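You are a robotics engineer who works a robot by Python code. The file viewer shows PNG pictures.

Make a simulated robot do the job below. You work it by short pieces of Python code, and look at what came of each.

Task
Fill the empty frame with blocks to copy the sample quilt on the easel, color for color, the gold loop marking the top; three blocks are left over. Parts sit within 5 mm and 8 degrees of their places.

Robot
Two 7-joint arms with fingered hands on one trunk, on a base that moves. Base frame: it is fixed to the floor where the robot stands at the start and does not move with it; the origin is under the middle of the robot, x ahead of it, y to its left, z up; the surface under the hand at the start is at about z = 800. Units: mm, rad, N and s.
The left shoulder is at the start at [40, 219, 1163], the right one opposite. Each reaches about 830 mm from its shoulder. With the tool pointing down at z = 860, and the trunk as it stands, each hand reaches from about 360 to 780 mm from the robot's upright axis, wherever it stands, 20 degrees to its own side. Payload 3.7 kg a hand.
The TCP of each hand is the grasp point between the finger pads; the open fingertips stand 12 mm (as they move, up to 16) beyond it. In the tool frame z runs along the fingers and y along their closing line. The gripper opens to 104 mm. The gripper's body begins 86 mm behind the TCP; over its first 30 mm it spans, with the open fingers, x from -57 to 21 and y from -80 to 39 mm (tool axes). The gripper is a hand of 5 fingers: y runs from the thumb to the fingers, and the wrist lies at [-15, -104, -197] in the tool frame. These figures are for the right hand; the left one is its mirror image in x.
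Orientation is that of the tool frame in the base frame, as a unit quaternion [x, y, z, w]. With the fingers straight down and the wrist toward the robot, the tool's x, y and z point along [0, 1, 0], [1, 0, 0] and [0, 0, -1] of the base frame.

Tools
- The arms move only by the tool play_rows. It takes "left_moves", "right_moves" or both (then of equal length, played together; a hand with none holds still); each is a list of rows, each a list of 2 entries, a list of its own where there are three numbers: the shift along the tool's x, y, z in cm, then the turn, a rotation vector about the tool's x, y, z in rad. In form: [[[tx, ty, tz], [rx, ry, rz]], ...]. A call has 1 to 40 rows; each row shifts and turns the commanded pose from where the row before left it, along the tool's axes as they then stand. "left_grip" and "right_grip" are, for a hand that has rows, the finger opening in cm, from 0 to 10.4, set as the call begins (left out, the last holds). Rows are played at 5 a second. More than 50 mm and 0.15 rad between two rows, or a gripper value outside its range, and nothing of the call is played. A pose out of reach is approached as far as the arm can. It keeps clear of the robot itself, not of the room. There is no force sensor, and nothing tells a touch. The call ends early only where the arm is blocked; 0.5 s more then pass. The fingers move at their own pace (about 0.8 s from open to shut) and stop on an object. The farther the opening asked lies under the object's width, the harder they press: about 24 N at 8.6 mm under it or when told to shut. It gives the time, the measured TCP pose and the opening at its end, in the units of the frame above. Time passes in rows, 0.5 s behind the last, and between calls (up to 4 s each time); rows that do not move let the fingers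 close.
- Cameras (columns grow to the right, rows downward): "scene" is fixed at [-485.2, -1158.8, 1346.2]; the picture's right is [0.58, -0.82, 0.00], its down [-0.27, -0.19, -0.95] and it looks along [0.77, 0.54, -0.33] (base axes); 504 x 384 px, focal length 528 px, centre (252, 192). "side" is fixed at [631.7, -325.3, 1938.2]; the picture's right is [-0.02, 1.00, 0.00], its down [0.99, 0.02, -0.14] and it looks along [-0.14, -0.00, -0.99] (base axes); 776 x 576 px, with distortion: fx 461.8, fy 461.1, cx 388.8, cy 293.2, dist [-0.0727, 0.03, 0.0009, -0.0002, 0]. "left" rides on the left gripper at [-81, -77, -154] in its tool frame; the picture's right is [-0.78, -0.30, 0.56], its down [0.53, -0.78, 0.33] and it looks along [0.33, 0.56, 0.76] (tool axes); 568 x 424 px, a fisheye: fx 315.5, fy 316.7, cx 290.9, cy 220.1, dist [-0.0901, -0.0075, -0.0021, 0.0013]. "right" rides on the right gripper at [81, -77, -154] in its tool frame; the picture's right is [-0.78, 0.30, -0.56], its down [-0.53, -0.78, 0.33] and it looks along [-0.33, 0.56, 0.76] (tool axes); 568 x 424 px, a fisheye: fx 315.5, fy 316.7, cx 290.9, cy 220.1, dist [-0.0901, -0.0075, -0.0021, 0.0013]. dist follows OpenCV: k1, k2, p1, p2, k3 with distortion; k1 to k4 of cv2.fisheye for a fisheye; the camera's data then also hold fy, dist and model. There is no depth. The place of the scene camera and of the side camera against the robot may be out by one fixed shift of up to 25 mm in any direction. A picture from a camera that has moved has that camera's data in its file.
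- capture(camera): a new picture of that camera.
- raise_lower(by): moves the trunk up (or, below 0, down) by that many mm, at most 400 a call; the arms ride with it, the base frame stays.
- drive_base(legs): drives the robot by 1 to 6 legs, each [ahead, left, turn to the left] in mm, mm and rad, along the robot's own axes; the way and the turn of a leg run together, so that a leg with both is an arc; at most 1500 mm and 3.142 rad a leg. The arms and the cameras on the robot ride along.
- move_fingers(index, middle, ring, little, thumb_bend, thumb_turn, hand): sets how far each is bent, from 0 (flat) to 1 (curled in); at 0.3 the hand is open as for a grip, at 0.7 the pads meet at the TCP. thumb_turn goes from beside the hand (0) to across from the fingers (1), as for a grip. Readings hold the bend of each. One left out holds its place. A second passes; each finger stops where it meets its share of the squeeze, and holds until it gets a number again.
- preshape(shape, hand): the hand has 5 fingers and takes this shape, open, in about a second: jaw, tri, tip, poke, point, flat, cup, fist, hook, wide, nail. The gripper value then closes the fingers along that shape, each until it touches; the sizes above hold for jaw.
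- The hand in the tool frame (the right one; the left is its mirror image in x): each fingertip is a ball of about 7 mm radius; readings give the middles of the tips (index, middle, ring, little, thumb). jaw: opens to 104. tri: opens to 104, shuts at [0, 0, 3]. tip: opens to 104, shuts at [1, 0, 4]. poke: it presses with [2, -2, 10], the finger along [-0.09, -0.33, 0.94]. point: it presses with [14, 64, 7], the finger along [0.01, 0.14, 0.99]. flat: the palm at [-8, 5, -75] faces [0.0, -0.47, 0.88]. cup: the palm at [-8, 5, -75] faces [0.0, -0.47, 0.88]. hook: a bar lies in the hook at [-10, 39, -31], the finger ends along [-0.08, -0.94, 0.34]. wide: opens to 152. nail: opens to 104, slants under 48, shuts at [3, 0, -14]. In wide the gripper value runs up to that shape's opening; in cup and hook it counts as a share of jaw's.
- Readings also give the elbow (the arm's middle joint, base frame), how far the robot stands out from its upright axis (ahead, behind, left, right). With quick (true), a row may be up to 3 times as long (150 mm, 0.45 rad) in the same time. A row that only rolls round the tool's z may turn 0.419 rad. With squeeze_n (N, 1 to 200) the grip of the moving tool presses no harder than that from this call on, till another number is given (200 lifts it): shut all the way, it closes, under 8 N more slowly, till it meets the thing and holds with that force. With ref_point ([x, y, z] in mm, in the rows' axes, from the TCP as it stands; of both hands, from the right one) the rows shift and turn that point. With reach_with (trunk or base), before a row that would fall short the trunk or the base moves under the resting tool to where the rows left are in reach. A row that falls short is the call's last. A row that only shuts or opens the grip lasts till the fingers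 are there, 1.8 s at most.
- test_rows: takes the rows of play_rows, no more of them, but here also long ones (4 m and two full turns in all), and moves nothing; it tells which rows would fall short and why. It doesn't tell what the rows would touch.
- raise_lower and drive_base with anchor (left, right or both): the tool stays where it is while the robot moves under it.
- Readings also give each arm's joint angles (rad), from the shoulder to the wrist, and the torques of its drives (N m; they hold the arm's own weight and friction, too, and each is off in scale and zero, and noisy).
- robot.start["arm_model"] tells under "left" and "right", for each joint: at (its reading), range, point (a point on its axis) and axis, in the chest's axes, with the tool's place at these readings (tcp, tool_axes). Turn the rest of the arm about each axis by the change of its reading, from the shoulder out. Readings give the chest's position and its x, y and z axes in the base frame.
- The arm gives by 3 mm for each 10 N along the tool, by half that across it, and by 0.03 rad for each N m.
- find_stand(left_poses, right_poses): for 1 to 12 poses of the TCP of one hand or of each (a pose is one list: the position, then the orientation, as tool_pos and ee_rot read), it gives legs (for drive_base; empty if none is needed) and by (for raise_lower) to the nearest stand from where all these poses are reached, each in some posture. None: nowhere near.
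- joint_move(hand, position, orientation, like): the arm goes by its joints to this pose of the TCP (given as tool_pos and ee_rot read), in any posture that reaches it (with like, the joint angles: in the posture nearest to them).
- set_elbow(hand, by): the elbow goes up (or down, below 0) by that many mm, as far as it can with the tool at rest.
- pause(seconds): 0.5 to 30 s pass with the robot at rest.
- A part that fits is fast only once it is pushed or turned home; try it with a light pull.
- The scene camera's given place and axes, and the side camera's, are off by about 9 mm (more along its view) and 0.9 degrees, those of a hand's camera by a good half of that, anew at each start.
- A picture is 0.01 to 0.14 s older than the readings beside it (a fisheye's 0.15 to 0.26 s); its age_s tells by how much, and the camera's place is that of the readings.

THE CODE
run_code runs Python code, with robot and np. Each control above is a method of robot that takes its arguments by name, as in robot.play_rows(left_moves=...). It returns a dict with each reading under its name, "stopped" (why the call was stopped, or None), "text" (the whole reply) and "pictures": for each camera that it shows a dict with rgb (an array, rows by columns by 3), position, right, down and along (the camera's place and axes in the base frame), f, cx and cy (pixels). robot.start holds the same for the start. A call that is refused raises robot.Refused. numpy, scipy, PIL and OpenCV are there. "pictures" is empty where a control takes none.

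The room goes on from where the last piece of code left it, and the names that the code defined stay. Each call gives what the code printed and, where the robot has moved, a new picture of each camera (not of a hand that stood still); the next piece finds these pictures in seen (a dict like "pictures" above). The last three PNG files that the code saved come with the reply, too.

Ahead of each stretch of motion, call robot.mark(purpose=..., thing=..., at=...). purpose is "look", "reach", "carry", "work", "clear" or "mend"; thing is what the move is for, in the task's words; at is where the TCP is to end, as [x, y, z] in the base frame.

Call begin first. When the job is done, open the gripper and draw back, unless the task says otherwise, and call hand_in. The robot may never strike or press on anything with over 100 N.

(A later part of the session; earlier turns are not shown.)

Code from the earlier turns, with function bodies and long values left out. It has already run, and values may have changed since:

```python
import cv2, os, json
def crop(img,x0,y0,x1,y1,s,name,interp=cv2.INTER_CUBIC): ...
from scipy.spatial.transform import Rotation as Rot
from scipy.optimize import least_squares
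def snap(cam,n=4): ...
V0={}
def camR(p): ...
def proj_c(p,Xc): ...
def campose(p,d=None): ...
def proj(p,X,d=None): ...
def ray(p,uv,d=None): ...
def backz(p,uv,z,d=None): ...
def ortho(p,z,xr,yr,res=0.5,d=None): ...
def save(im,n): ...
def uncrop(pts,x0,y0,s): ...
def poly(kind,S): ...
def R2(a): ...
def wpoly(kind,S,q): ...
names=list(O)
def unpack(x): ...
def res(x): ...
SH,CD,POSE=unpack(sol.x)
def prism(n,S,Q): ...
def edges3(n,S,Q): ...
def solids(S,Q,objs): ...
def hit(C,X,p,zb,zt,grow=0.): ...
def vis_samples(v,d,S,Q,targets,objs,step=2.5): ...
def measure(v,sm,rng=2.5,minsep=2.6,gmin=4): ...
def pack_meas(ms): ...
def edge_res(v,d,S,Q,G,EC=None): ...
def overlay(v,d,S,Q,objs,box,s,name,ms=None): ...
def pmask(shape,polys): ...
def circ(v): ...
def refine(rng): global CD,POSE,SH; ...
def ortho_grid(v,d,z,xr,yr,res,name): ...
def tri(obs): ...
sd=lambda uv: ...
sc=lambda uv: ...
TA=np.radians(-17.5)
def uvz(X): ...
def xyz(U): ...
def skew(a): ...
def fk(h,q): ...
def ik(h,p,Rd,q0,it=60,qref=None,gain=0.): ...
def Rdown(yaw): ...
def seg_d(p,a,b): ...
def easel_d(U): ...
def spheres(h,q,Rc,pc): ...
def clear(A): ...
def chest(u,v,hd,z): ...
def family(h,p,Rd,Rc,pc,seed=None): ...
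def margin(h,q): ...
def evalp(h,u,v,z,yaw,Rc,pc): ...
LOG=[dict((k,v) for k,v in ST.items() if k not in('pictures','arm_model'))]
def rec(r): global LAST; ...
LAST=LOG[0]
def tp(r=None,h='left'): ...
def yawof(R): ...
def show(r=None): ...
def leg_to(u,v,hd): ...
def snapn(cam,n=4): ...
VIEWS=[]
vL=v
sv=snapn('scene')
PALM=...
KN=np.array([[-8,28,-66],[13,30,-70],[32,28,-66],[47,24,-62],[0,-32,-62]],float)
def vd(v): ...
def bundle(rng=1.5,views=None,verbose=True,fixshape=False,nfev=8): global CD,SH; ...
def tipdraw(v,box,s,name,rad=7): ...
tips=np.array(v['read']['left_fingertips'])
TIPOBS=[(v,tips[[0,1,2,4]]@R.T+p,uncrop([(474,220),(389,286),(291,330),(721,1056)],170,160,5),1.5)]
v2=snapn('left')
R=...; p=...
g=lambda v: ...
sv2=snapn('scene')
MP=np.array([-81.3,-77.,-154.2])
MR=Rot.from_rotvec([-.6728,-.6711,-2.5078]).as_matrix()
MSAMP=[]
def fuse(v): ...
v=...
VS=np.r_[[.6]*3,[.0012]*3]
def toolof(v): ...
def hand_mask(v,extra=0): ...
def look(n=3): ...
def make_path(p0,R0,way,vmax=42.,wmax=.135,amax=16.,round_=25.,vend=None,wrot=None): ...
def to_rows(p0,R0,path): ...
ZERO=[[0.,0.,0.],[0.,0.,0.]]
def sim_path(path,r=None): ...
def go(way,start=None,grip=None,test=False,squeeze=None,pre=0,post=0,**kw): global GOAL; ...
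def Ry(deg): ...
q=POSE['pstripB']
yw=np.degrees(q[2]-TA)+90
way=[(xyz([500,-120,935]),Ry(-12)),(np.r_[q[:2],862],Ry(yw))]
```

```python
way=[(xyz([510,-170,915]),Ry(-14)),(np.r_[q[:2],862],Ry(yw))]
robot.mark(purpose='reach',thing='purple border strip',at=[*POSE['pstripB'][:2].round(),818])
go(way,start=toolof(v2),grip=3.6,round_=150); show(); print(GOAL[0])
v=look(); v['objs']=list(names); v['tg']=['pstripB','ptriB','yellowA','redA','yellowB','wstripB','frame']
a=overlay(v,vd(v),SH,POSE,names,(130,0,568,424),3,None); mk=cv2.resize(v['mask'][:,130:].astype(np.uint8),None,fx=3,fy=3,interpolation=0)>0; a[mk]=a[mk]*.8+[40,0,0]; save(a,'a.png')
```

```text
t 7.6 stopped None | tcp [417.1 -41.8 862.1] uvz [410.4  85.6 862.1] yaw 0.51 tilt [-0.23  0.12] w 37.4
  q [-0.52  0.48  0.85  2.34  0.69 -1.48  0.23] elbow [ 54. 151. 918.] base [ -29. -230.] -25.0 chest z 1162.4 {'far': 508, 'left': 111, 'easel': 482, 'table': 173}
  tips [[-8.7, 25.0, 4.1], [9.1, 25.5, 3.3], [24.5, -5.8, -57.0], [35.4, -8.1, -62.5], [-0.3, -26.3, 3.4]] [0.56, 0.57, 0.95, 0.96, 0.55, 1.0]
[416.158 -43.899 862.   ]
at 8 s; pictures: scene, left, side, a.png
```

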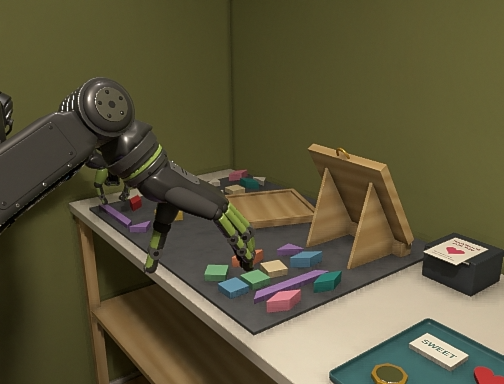

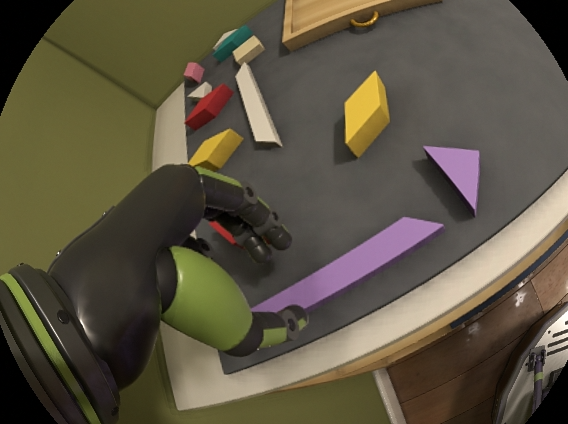

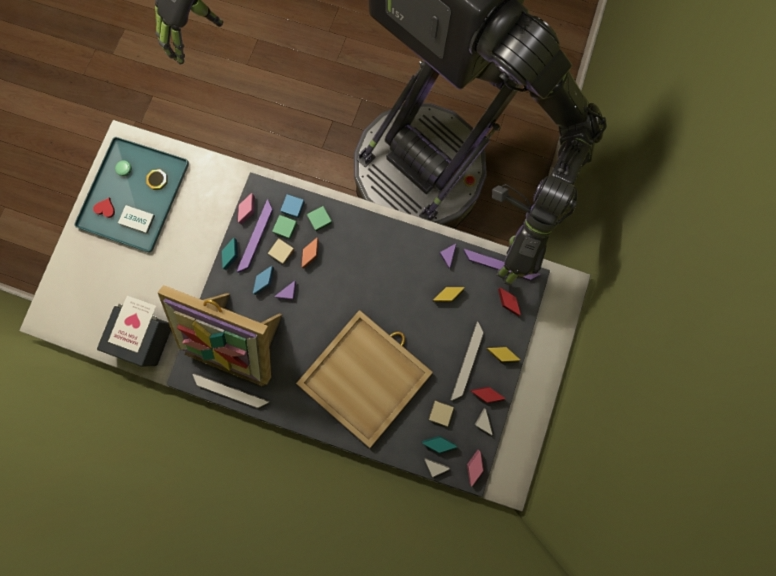

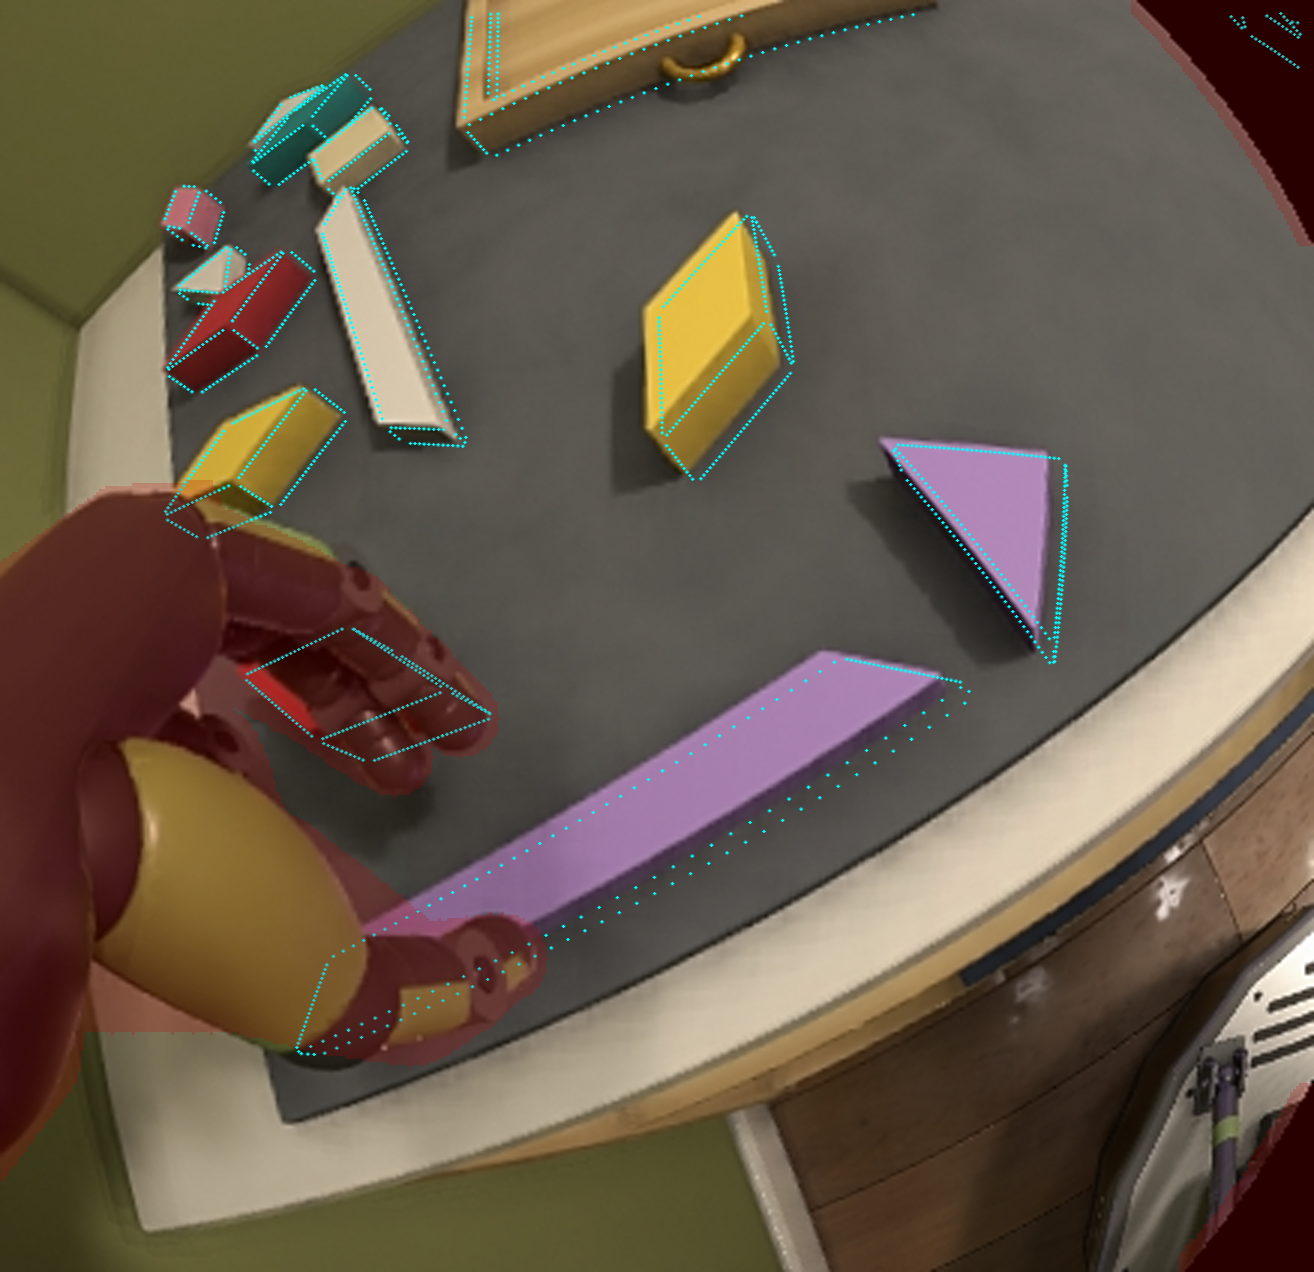

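```python
def locate(v,tg=None,rngs=(6,4,2.5,1.5),sig=None,free=(),verbose=True):
    """fit the view's pose (and the poses of the 'free' objects) to the picture"""
    tg=tg or v.get('tg',v['objs']); sig=VS*3 if sig is None else sig; free=[n for n in free]
    for rng in rngs:
        G=pack_meas(measure(v,vis_samples(v,vd(v),SH,POSE,tg,v['objs']),rng,minsep=max(2.6,rng*.6)))
        x1=np.r_[v.get('dv',np.zeros(6)),np.concatenate([np.zeros(0)]+[POSE[n][:3] for n in free])]
        def res(x):
            Q=dict(POSE)
            for j,n in enumerate(free): Q[n]=np.r_[x[6+3*j:9+3*j],POSE[n][3:]]
            r=edge_res(v,CD[v['cam']]+x[:6],SH,Q,G)/.4; c=max(1,rng/1.5)
            return np.r_[np.sign(r)*c*np.sqrt(np.log1p((r/c)**2)),x[:6]/sig,(x[6:]-x1[6:])/np.tile([3,3,.1],len(free))]
        s=least_squares(res,x1,x_scale='jac',max_nfev=20); v['dv']=s.x[:6]
        for j,n in enumerate(free): POSE[n]=np.r_[s.x[6+3*j:9+3*j],POSE[n][3:]]
    if verbose:
        print(' dv',v['dv'][:3].round(2),(v['dv'][3:]*1000).round(1),{n:(len(g[0]),round(float(np.median(np.abs(edge_res(v,vd(v),SH,POSE,{n:g})))),2)) for n,g in G.items()})
v['tg']=['pstripB','ptriB','yellowA','yellowB','wstripB','frame','redB','creamB','tealB','pinkB','wtriA']
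locate(v,rngs=(10,8,6,4,2.5,1.5),sig=VS*10)
VIEWS.append(v); v3=v
v2['tg']=vL['tg']; locate(v2); VIEWS.append(v2)
for rng in(2,1.5,1.5): bundle(rng)
for w in VIEWS:
    if 'dv' in w: print(w['cam'],w['dv'][:3].round(2),(w['dv'][3:]*1000).round(1))
print(proj(TIPOBS[0][0],TIPOBS[0][1],CD['left'])-TIPOBS[0][2],CD)
overlay(v,vd(v),SH,POSE,names,(130,0,568,424),3,'a.png'); tipdraw(v,(150,150,350,400),5,'b.png')
```

```text
dv [ 4.15  2.56 -2.26] [-2.7  2.1  0.9] {'pstripB': (92, 0.15), 'ptriB': (84, 0.18), 'yellowA': (106, 0.14), 'yellowB': (59, 0.09), 'wstripB': (108, 0.09), 'frame': (110, 0.21), 'redB': (61, 0.11), 'creamB': (30, 0.07), 'tealB': (30, 0.15), 'pinkB': (22, 0.07), 'wtriA': (24, 0.16)}
 dv [ 3.19 -3.1  -0.93] [ 1.6  1.4 -0.7] {'pinkA': (55, 0.07), 'pstripA': (49, 0.13), 'blueS': (60, 0.12), 'greenA': (30, 0.08), 'greenB': (29, 0.08), 'tealA': (51, 0.17), 'creamA': (58, 0.06), 'orange': (75, 0.09), 'blueD': (49, 0.12), 'ptriA': (57, 0.12), 'frame': (117, 0.1)}
{'z0': 806.28, 'sd': 45.51, 'hd': 23.32, 'ss': 45.72, 'hs': 15.01, 'st': 45.66, 'ht': 15.34, 'L': 201.3, 'w': 21.74, 'hb': 11.23, 'Fo': 228.73, 'Fi': 203.78, 'hf': 21.62, 'ff': 15.2}
 med [0.08, 0.09, 0.08, 0.11, 0.09, 0.09, 0.1, 0.09] left [6.02 0.17 0.79] [-4.8 -3.3  0.1] sd z0 1.09 frame [ 696.01 -372.6 ] -39.07
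{'z0': 806.82, 'sd': 45.48, 'hd': 23.32, 'ss': 45.69, 'hs': 15.02, 'st': 45.62, 'ht': 15.33, 'L': 201.15, 'w': 21.72, 'hb': 11.23, 'Fo': 228.61, 'Fi': 203.97, 'hf': 21.75, 'ff': 15.27}
 med [0.08, 0.08, 0.08, 0.11, 0.09, 0.09, 0.1, 0.08] left [6.03 0.16 0.25] [-4.9 -3.6 -0.2] sd z0 1.09 frame [ 695.32 -372.76] -39.1
{'z0': 807.15, 'sd': 45.46, 'hd': 23.33, 'ss': 45.67, 'hs': 15.04, 'st': 45.6, 'ht': 15.34, 'L': 201.09, 'w': 21.71, 'hb': 11.24, 'Fo': 228.53, 'Fi': 203.88, 'hf': 21.78, 'ff': 15.44}
 med [0.08, 0.08, 0.08, 0.11, 0.09, 0.09, 0.1, 0.08] left [ 6.07  0.17 -0.1 ] [-5.  -3.7 -0.3] sd z0 1.09 frame [ 694.91 -372.84] -39.11
left [-0.26 -0.97  1.1 ] [-0.1  0.6 -1.4]
right [0.41 0.01 0.32] [-0.  -0.6 -0.4]
left [-1.97  0.93  0.62] [ 0.3 -0.8  1.5]
right [-0.37  0.12 -0.44] [-0.2  0.8  0. ]
left [ 1.35  1.23 -1.45] [-1.  -0.3  0. ]
left [ 1.2  -1.21 -0.41] [ 0.6  0.4 -0. ]
[[ 0.64   0.298]
 [-0.103  0.487]
 [ 0.016  0.189]
 [-0.952 -0.887]] {'side': array([11.108, 15.954,  6.482, -0.   ,  0.002,  0.003]), 'scene': array([-0.604, -3.521,  4.235, -0.001,  0.007, -0.006]), 'left': array([ 6.066,  0.174, -0.103, -0.005, -0.004, -0.   ]), 'right': array([ 1.618,  4.281, -3.992, -0.005,  0.004, -0.008])}
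at 8 s; pictures: a.png, b.png
```

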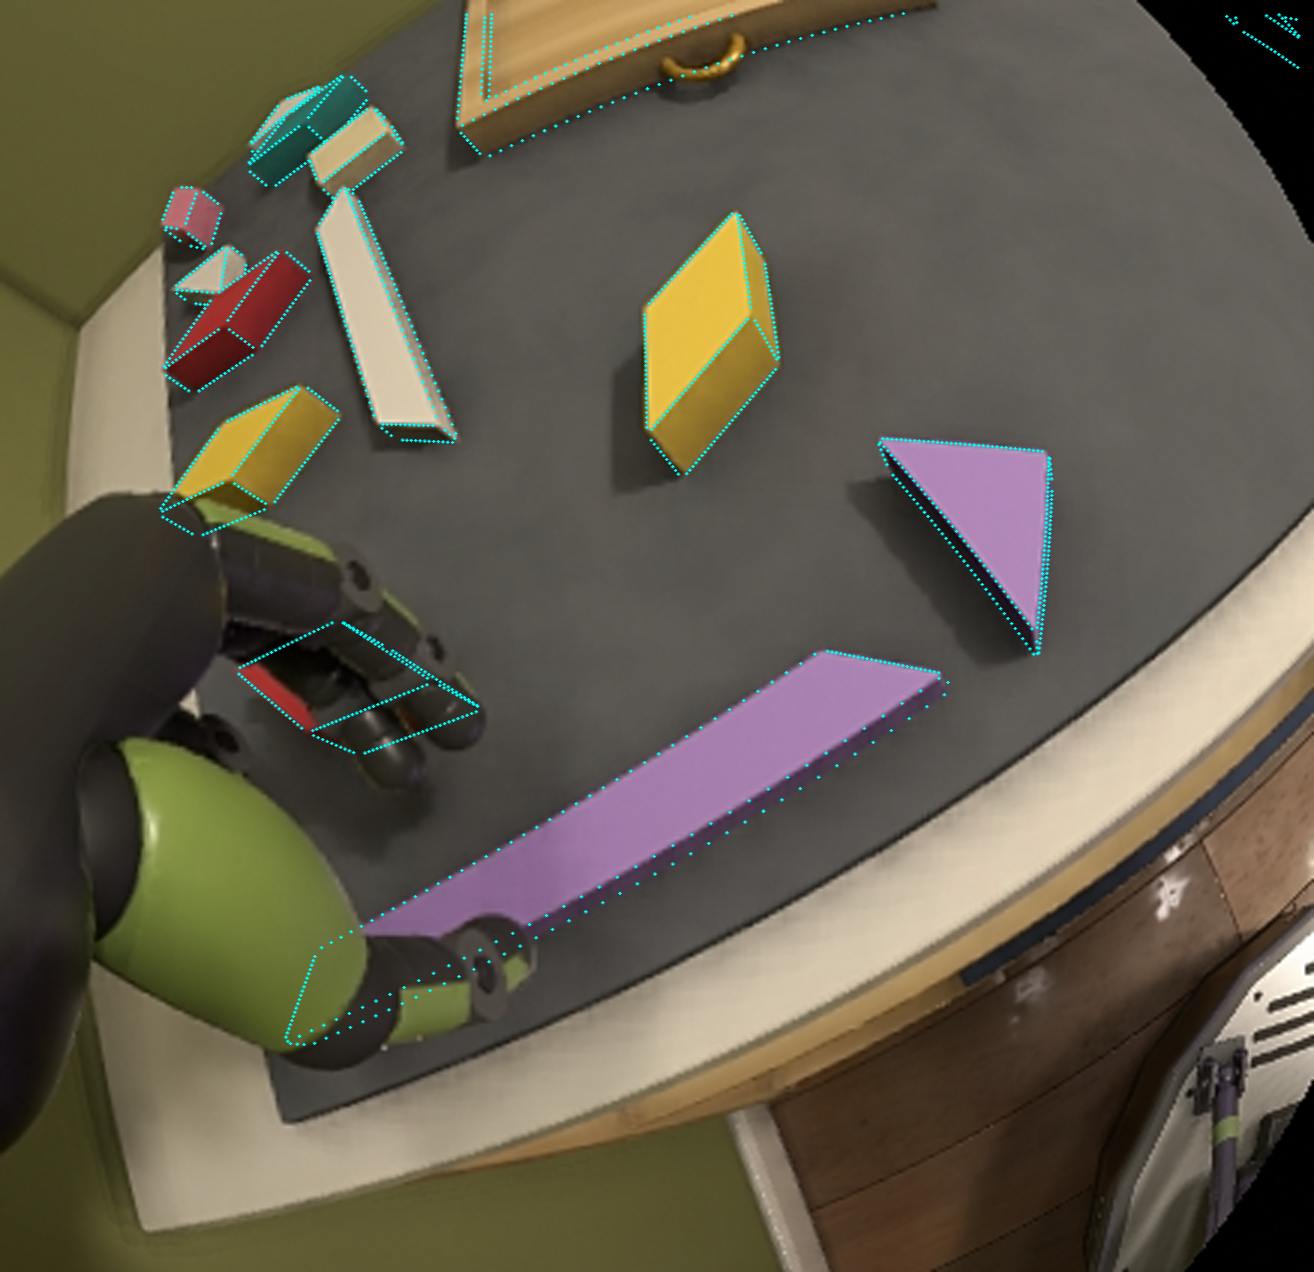

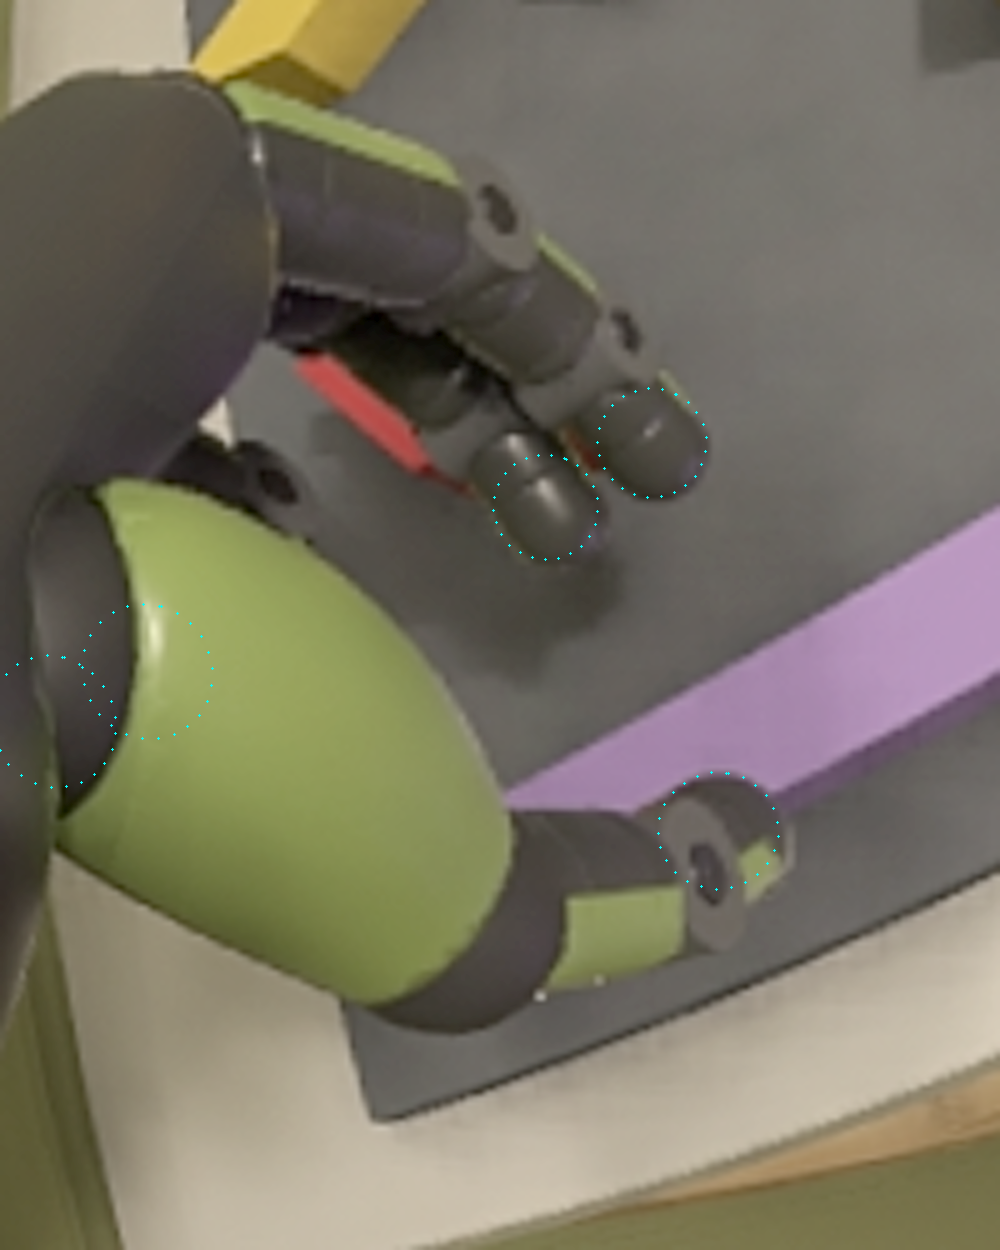

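```python
import inspect
def tipobs(v,idx,pix,s=1.2):
    Rc,C=campose(v); R=Rc.T@MR.T; p=C-R@MP; tips=np.array(v['read']['left_fingertips'])
    return (v,tips[idx]@R.T+p,pix,s)
TIPOBS=[tipobs(V0['left'],[0,1,2,4],uncrop([(471,218),(386,283),(288,326),(718,1054)],170,160,5),1.5),
        tipobs(v2,[0,1,4],uncrop([(582,254),(492,322),(816,1103)],150,150,5)),
        tipobs(v3,[0,1,4],uncrop([(656,445),(551,511),(728,832)],150,150,5))]
VS=np.r_[[1.]*3,[.0012]*3]
for k in range(8): bundle(1.5,verbose=k in(3,7))
for w in VIEWS:
    if 'dv' in w: print(w['cam'],(campose(w)[0].T@w['dv'][:3]).round(2),(w['dv'][3:]*1000).round(1))
for o in TIPOBS: print((proj(o[0],o[1],CD['left'])-o[2]).round(1).tolist())
print(toolof(v3)[0],tp()[0],GOAL[0],POSE['pstripB'])
```

```text
{'z0': 805.91, 'sd': 45.45, 'hd': 23.33, 'ss': 45.66, 'hs': 15.05, 'st': 45.56, 'ht': 15.34, 'L': 201.02, 'w': 21.71, 'hb': 11.22, 'Fo': 228.39, 'Fi': 203.77, 'hf': 21.78, 'ff': 15.25}
 med [0.08, 0.08, 0.08, 0.11, 0.09, 0.09, 0.09, 0.08] left [6.67 0.72 0.78] [-4.6 -4.4 -0.8] sd z0 1.01 frame [ 694.45 -372.74] -39.12
{'z0': 805.94, 'sd': 45.45, 'hd': 23.33, 'ss': 45.66, 'hs': 15.05, 'st': 45.56, 'ht': 15.34, 'L': 201.0, 'w': 21.71, 'hb': 11.22, 'Fo': 228.37, 'Fi': 203.73, 'hf': 21.77, 'ff': 15.26}
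 med [0.08, 0.08, 0.08, 0.11, 0.09, 0.09, 0.09, 0.08] left [6.67 0.72 0.76] [-4.6 -4.4 -0.7] sd z0 1.01 frame [ 694.41 -372.74] -39.12
left [ 1.61  0.1  -0.43] [-0.2  0.4 -1.5]
right [ 0.31 -0.64 -0.08] [-0.1 -0.2 -0.3]
left [1.76 1.6  0.37] [ 0.2 -1.2  1.8]
right [-0.22  0.86  0.18] [-0.1  0.4 -0. ]
left [-2.57 -0.29  0.02] [-1.2  0.2  0. ]
left [-0.96 -1.69 -0.01] [ 1.   0.6 -0.1]
[[0.4, -0.7], [-0.4, -0.2], [-0.3, -0.3], [-1.0, -1.2]]
[[0.8, -0.3], [1.0, -0.9], [-0.6, -1.0]]
[[0.5, 0.9], [-0.1, 0.6], [-0.3, 2.2]]
[414.316 -42.2   862.157] [417.1 -41.8 862.1] [416.158 -43.899 862.   ] [416.064 -44.407  -1.874]
at 8 s; pictures: none, as the robot has not moved
```

```python
q=POSE['pstripB']; Rg=Rdown(q[2]+np.pi/2); pg=np.r_[q[:2],SH['z0']+9.8+3.7]+Rg@[0,.5,0]
go([(pg,Rg)],start=toolof(v3),amax=8); show()
v=look(); v['objs']=list(names); v['tg']=v3['tg']; v['dv']=v3['dv'].copy(); locate(v,rngs=(4,2.5,1.5)); v4=v
p,R=toolof(v); print('err',p-pg,Rot.from_matrix(R@Rg.T).as_rotvec()*1000)
overlay(v,vd(v),SH,POSE,names,(130,0,568,424),3,'a.png'); tipdraw(v,(150,150,350,400),5,'b.png')
```

```text
t 8.8 stopped None | tcp [417.4 -46.2 821.2] uvz [412.   81.5 821.2] yaw -0.07 tilt [ 0.04 -0.25] w 37.9
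  q [-0.53  0.43  0.76  2.26  0.61 -1.36  0.18] elbow [ 36. 138. 911.] base [ -29. -230.] -25.0 chest z 1161.8 {'far': 507, 'left': 123, 'easel': 476, 'table': 147}
  tips [[-8.7, 25.0, 4.1], [9.1, 25.5, 3.3], [24.5, -5.8, -57.0], [35.4, -8.1, -62.5], [-0.3, -26.3, 3.4]] [0.56, 0.57, 0.95, 0.96, 0.55, 1.0]
 dv [-0.38  0.48 -1.46] [ 1.6 -0.5 -1.1] {'pstripB': (102, 0.18), 'ptriB': (99, 0.06), 'yellowA': (116, 0.1), 'yellowB': (73, 0.05), 'wstripB': (105, 0.08), 'frame': (51, 0.19), 'redB': (64, 0.09), 'creamB': (32, 0.09), 'tealB': (27, 0.11), 'pinkB': (20, 0.1), 'wtriA': (18, 0.15)}
err [-0.212 -0.933  3.346] [ 4.089  4.035 -5.076]
at 9 s; pictures: scene, left, side, a.png, b.png
```

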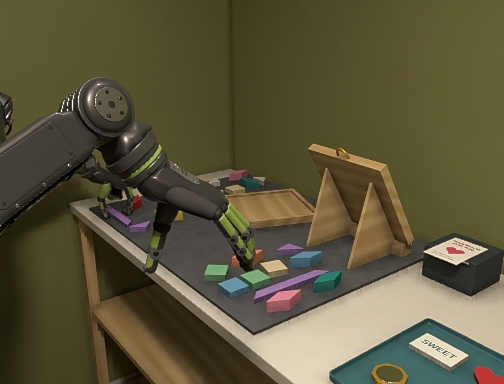

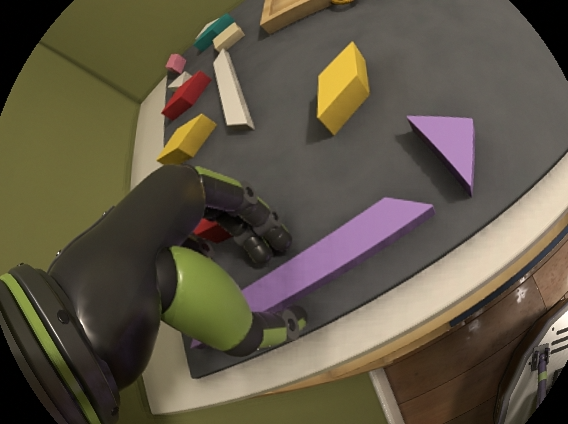

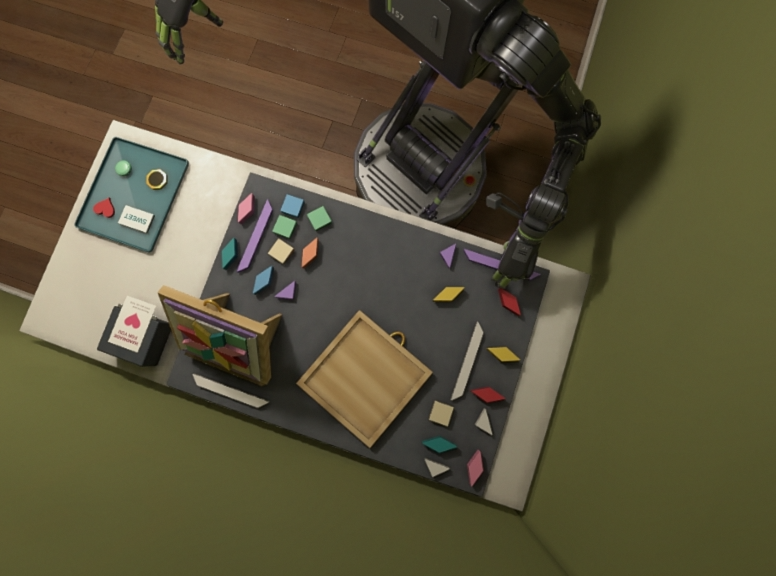

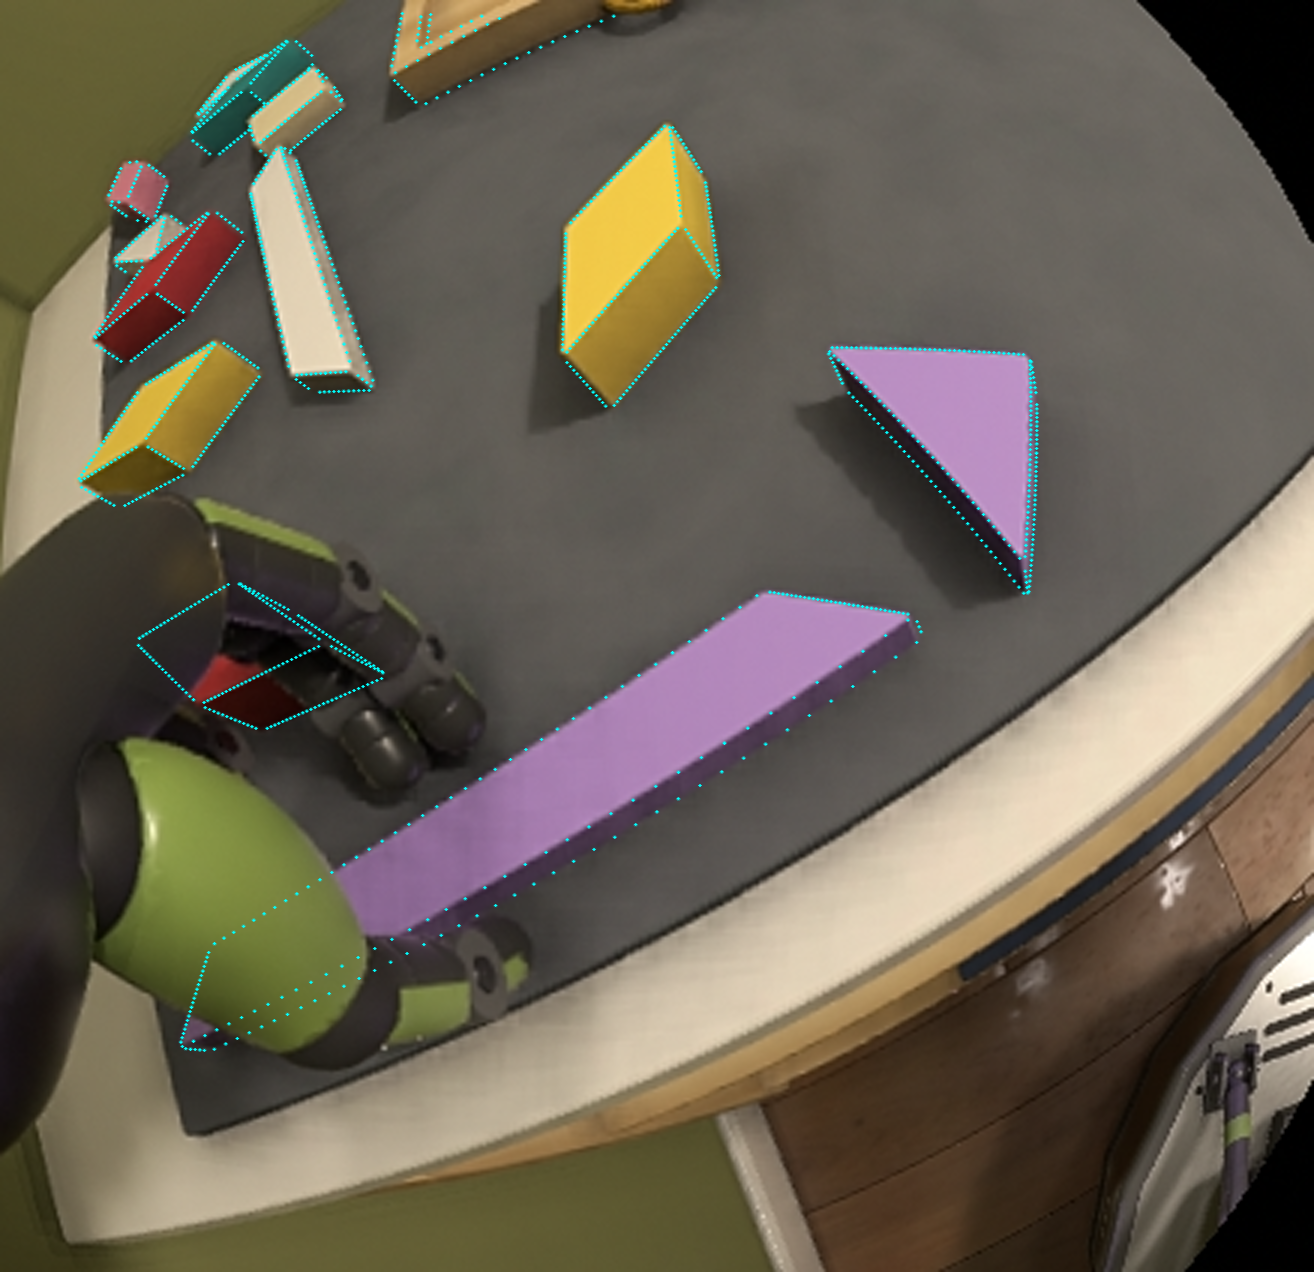

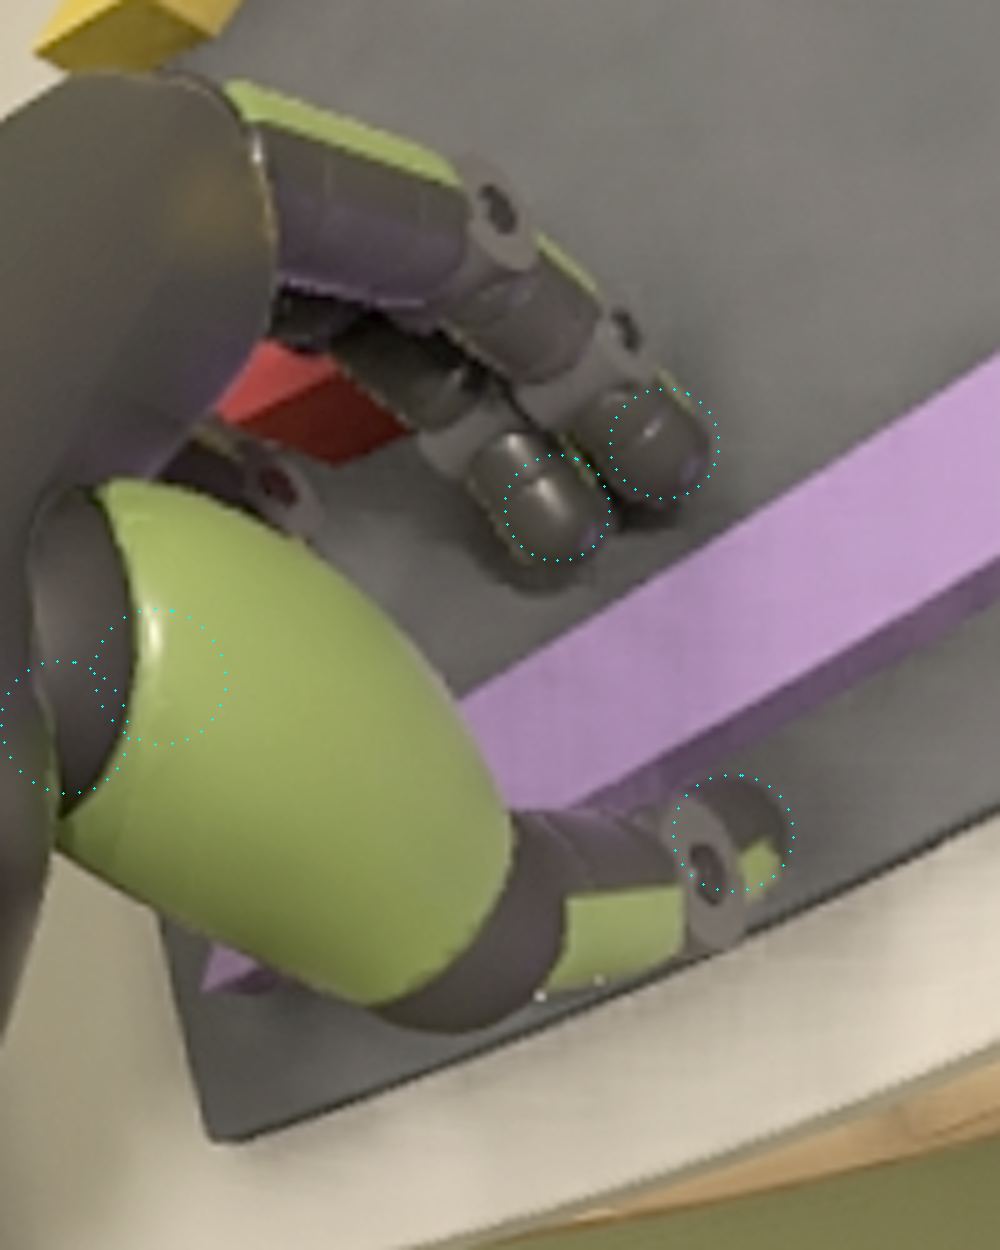

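```python
VIEWS.append(v4)
for k in range(2): bundle(1.5,verbose=k==1)
q=POSE['pstripB']; Rg=Rdown(q[2]+np.pi/2); pg=np.r_[q[:2],SH['z0']+9.8+3.7]+Rg@[0,.5,0]
p,R=toolof(v4); print('err before',p-pg,Rot.from_matrix(R@Rg.T).as_rotvec()*1000)
go([(pg,Rg)],start=toolof(v4),amax=8); show()
v=look(); v['objs']=list(names); v['tg']=v3['tg']; locate(v,rngs=(4,2.5,1.5)); v5=v
p,R=toolof(v); print('err',p-pg,Rot.from_matrix(R@Rg.T).as_rotvec()*1000)
tipdraw(v,(150,150,350,400),5,'b.png')
```

```text
{'z0': 805.66, 'sd': 45.37, 'hd': 23.42, 'ss': 45.65, 'hs': 15.18, 'st': 45.49, 'ht': 15.46, 'L': 200.87, 'w': 21.62, 'hb': 11.31, 'Fo': 228.29, 'Fi': 203.7, 'hf': 21.93, 'ff': 16.19}
 med [0.09, 0.08, 0.08, 0.11, 0.09, 0.09, 0.08, 0.08, 0.09] left [6.57 0.65 0.7 ] [-4.2 -5.1 -1.5] sd z0 0.96 frame [ 694.4  -372.97] -39.13
err before [-0.237 -0.916  3.454] [ 3.49   3.404 -4.333]
t 9.6 stopped None | tcp [417.3 -46.1 821.7] uvz [411.8  81.5 821.7] yaw 0.25 tilt [0.14 0.39] w 35.2
  q [-0.54  0.42  0.76  2.27  0.61 -1.35  0.18] elbow [ 36. 135. 913.] base [ -29. -230.] -25.0 chest z 1161.8 {'far': 508, 'left': 125, 'easel': 477, 'table': 148}
  tips [[-8.7, 25.0, 4.1], [9.1, 25.5, 3.3], [24.5, -5.8, -57.0], [35.4, -8.1, -62.5], [-0.3, -26.3, 3.4]] [0.56, 0.57, 0.95, 0.96, 0.56, 1.0]
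 dv [0.31 1.77 0.02] [-2.   1.3  0. ] {'pstripB': (101, 0.13), 'ptriB': (97, 0.07), 'yellowA': (118, 0.08), 'yellowB': (74, 0.08), 'wstripB': (109, 0.07), 'frame': (51, 0.2), 'redB': (63, 0.09), 'creamB': (32, 0.13), 'tealB': (27, 0.14), 'pinkB': (21, 0.07), 'wtriA': (17, 0.09)}
err [ 0.256 -0.618  1.749] [ 0.088 -8.586  1.378]
at 10 s; pictures: scene, side, b.png
```

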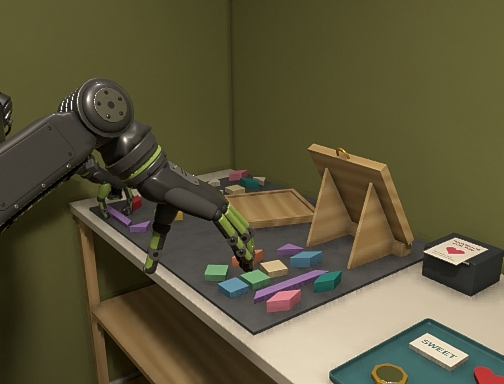

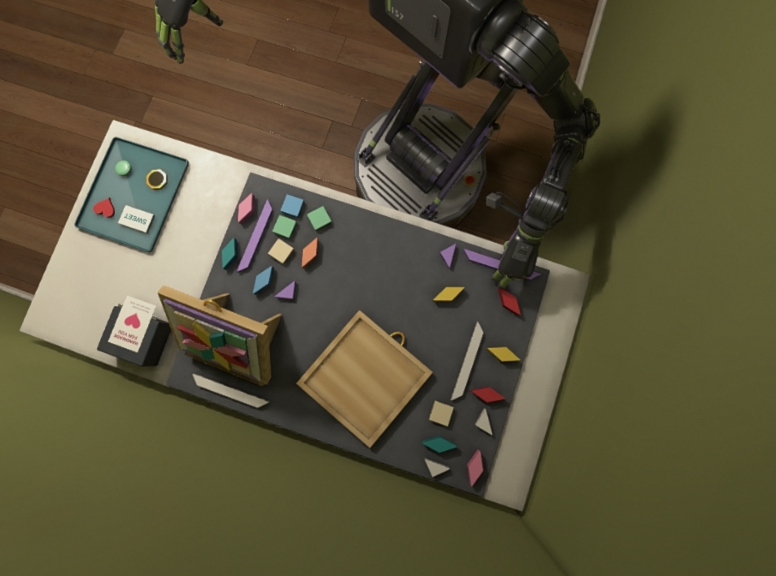

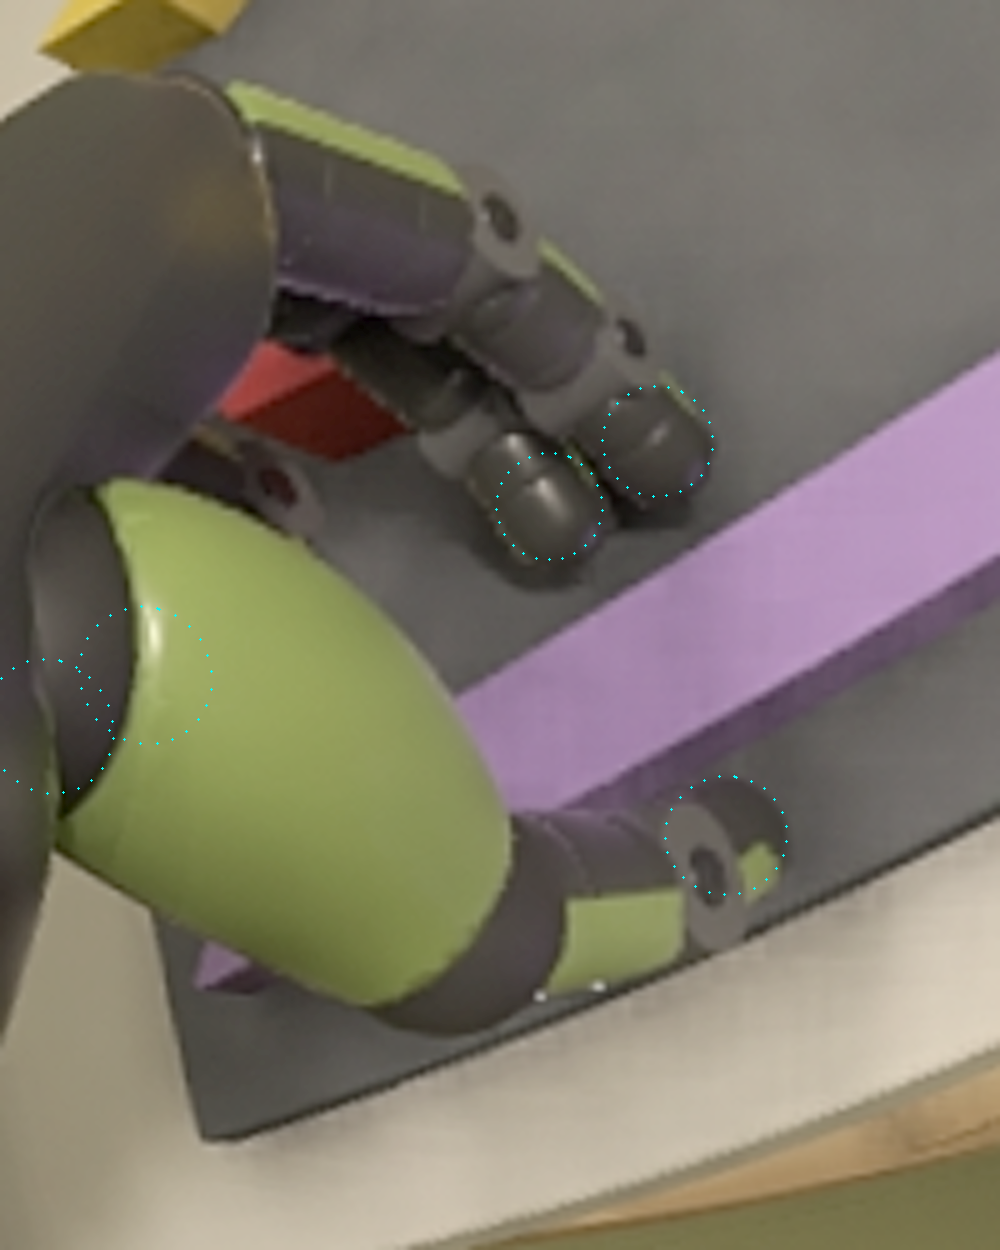

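```python
for r in LOG[-3:]: print(r['left_joint torques'],r['left_joint angles'],r['left_tool_pos'])
s=snapn('scene',6)
def tipdraw2(s,pose,tips,box,k,name,rad=7):
    c=crop(s['rgb'],*box,k,name); c=np.clip(255*(c/255.)**.6,0,255).astype(np.uint8); p,R=pose; d=vd(s); C=campose(s,d)[1]; c0=c.copy()
    for t in tips:
        X=R@np.array(t)+p; a=X-C; a/=np.linalg.norm(a); e1=np.cross(a,[0,0,1]); e1/=np.linalg.norm(e1); e2=np.cross(a,e1)
        for th in np.arange(0,6.28,.25):
            q=(proj(s,X+rad*(np.cos(th)*e1+np.sin(th)*e2),d)-box[:2]+.5)*k-.5; cv2.circle(c,(int(q[0]),int(q[1])),1,(0,255,255),-1)
    save(np.hstack([c0,c]),name)
tipdraw2(s,toolof(v5),np.array(LAST['left_fingertips'])[[0,1,4]],(88,175,148,230),12,'a.png')
def gam(v,box,k): return np.clip(255*(cv2.resize(v['avg'][box[1]:box[3],box[0]:box[2]]/v['avg'][100:200,450:500].mean()*90,None,fx=k,fy=k,interpolation=cv2.INTER_CUBIC).clip(0,255)/255.)**.6,0,255).astype(np.uint8)
save(np.hstack([gam(w,(225,190,320,350),6) for w in (v3,v4,v5)]),'b.png')
```

```text
[-0.15, 9.09, 3.71, 4.45, -0.23, 0.66, 0.11] [-0.524, 0.485, 0.852, 2.339, 0.691, -1.48, 0.227] [417.1, -41.8, 862.1]
[-2.21, 7.04, 2.17, 4.31, -0.06, 0.31, 0.04] [-0.534, 0.428, 0.761, 2.265, 0.613, -1.36, 0.18] [417.4, -46.2, 821.2]
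[-3.53, 5.72, 1.22, 1.68, -0.21, -0.46, -0.12] [-0.536, 0.421, 0.763, 2.267, 0.607, -1.353, 0.182] [417.3, -46.1, 821.7]
at 10 s; pictures: a.png, b.png
```

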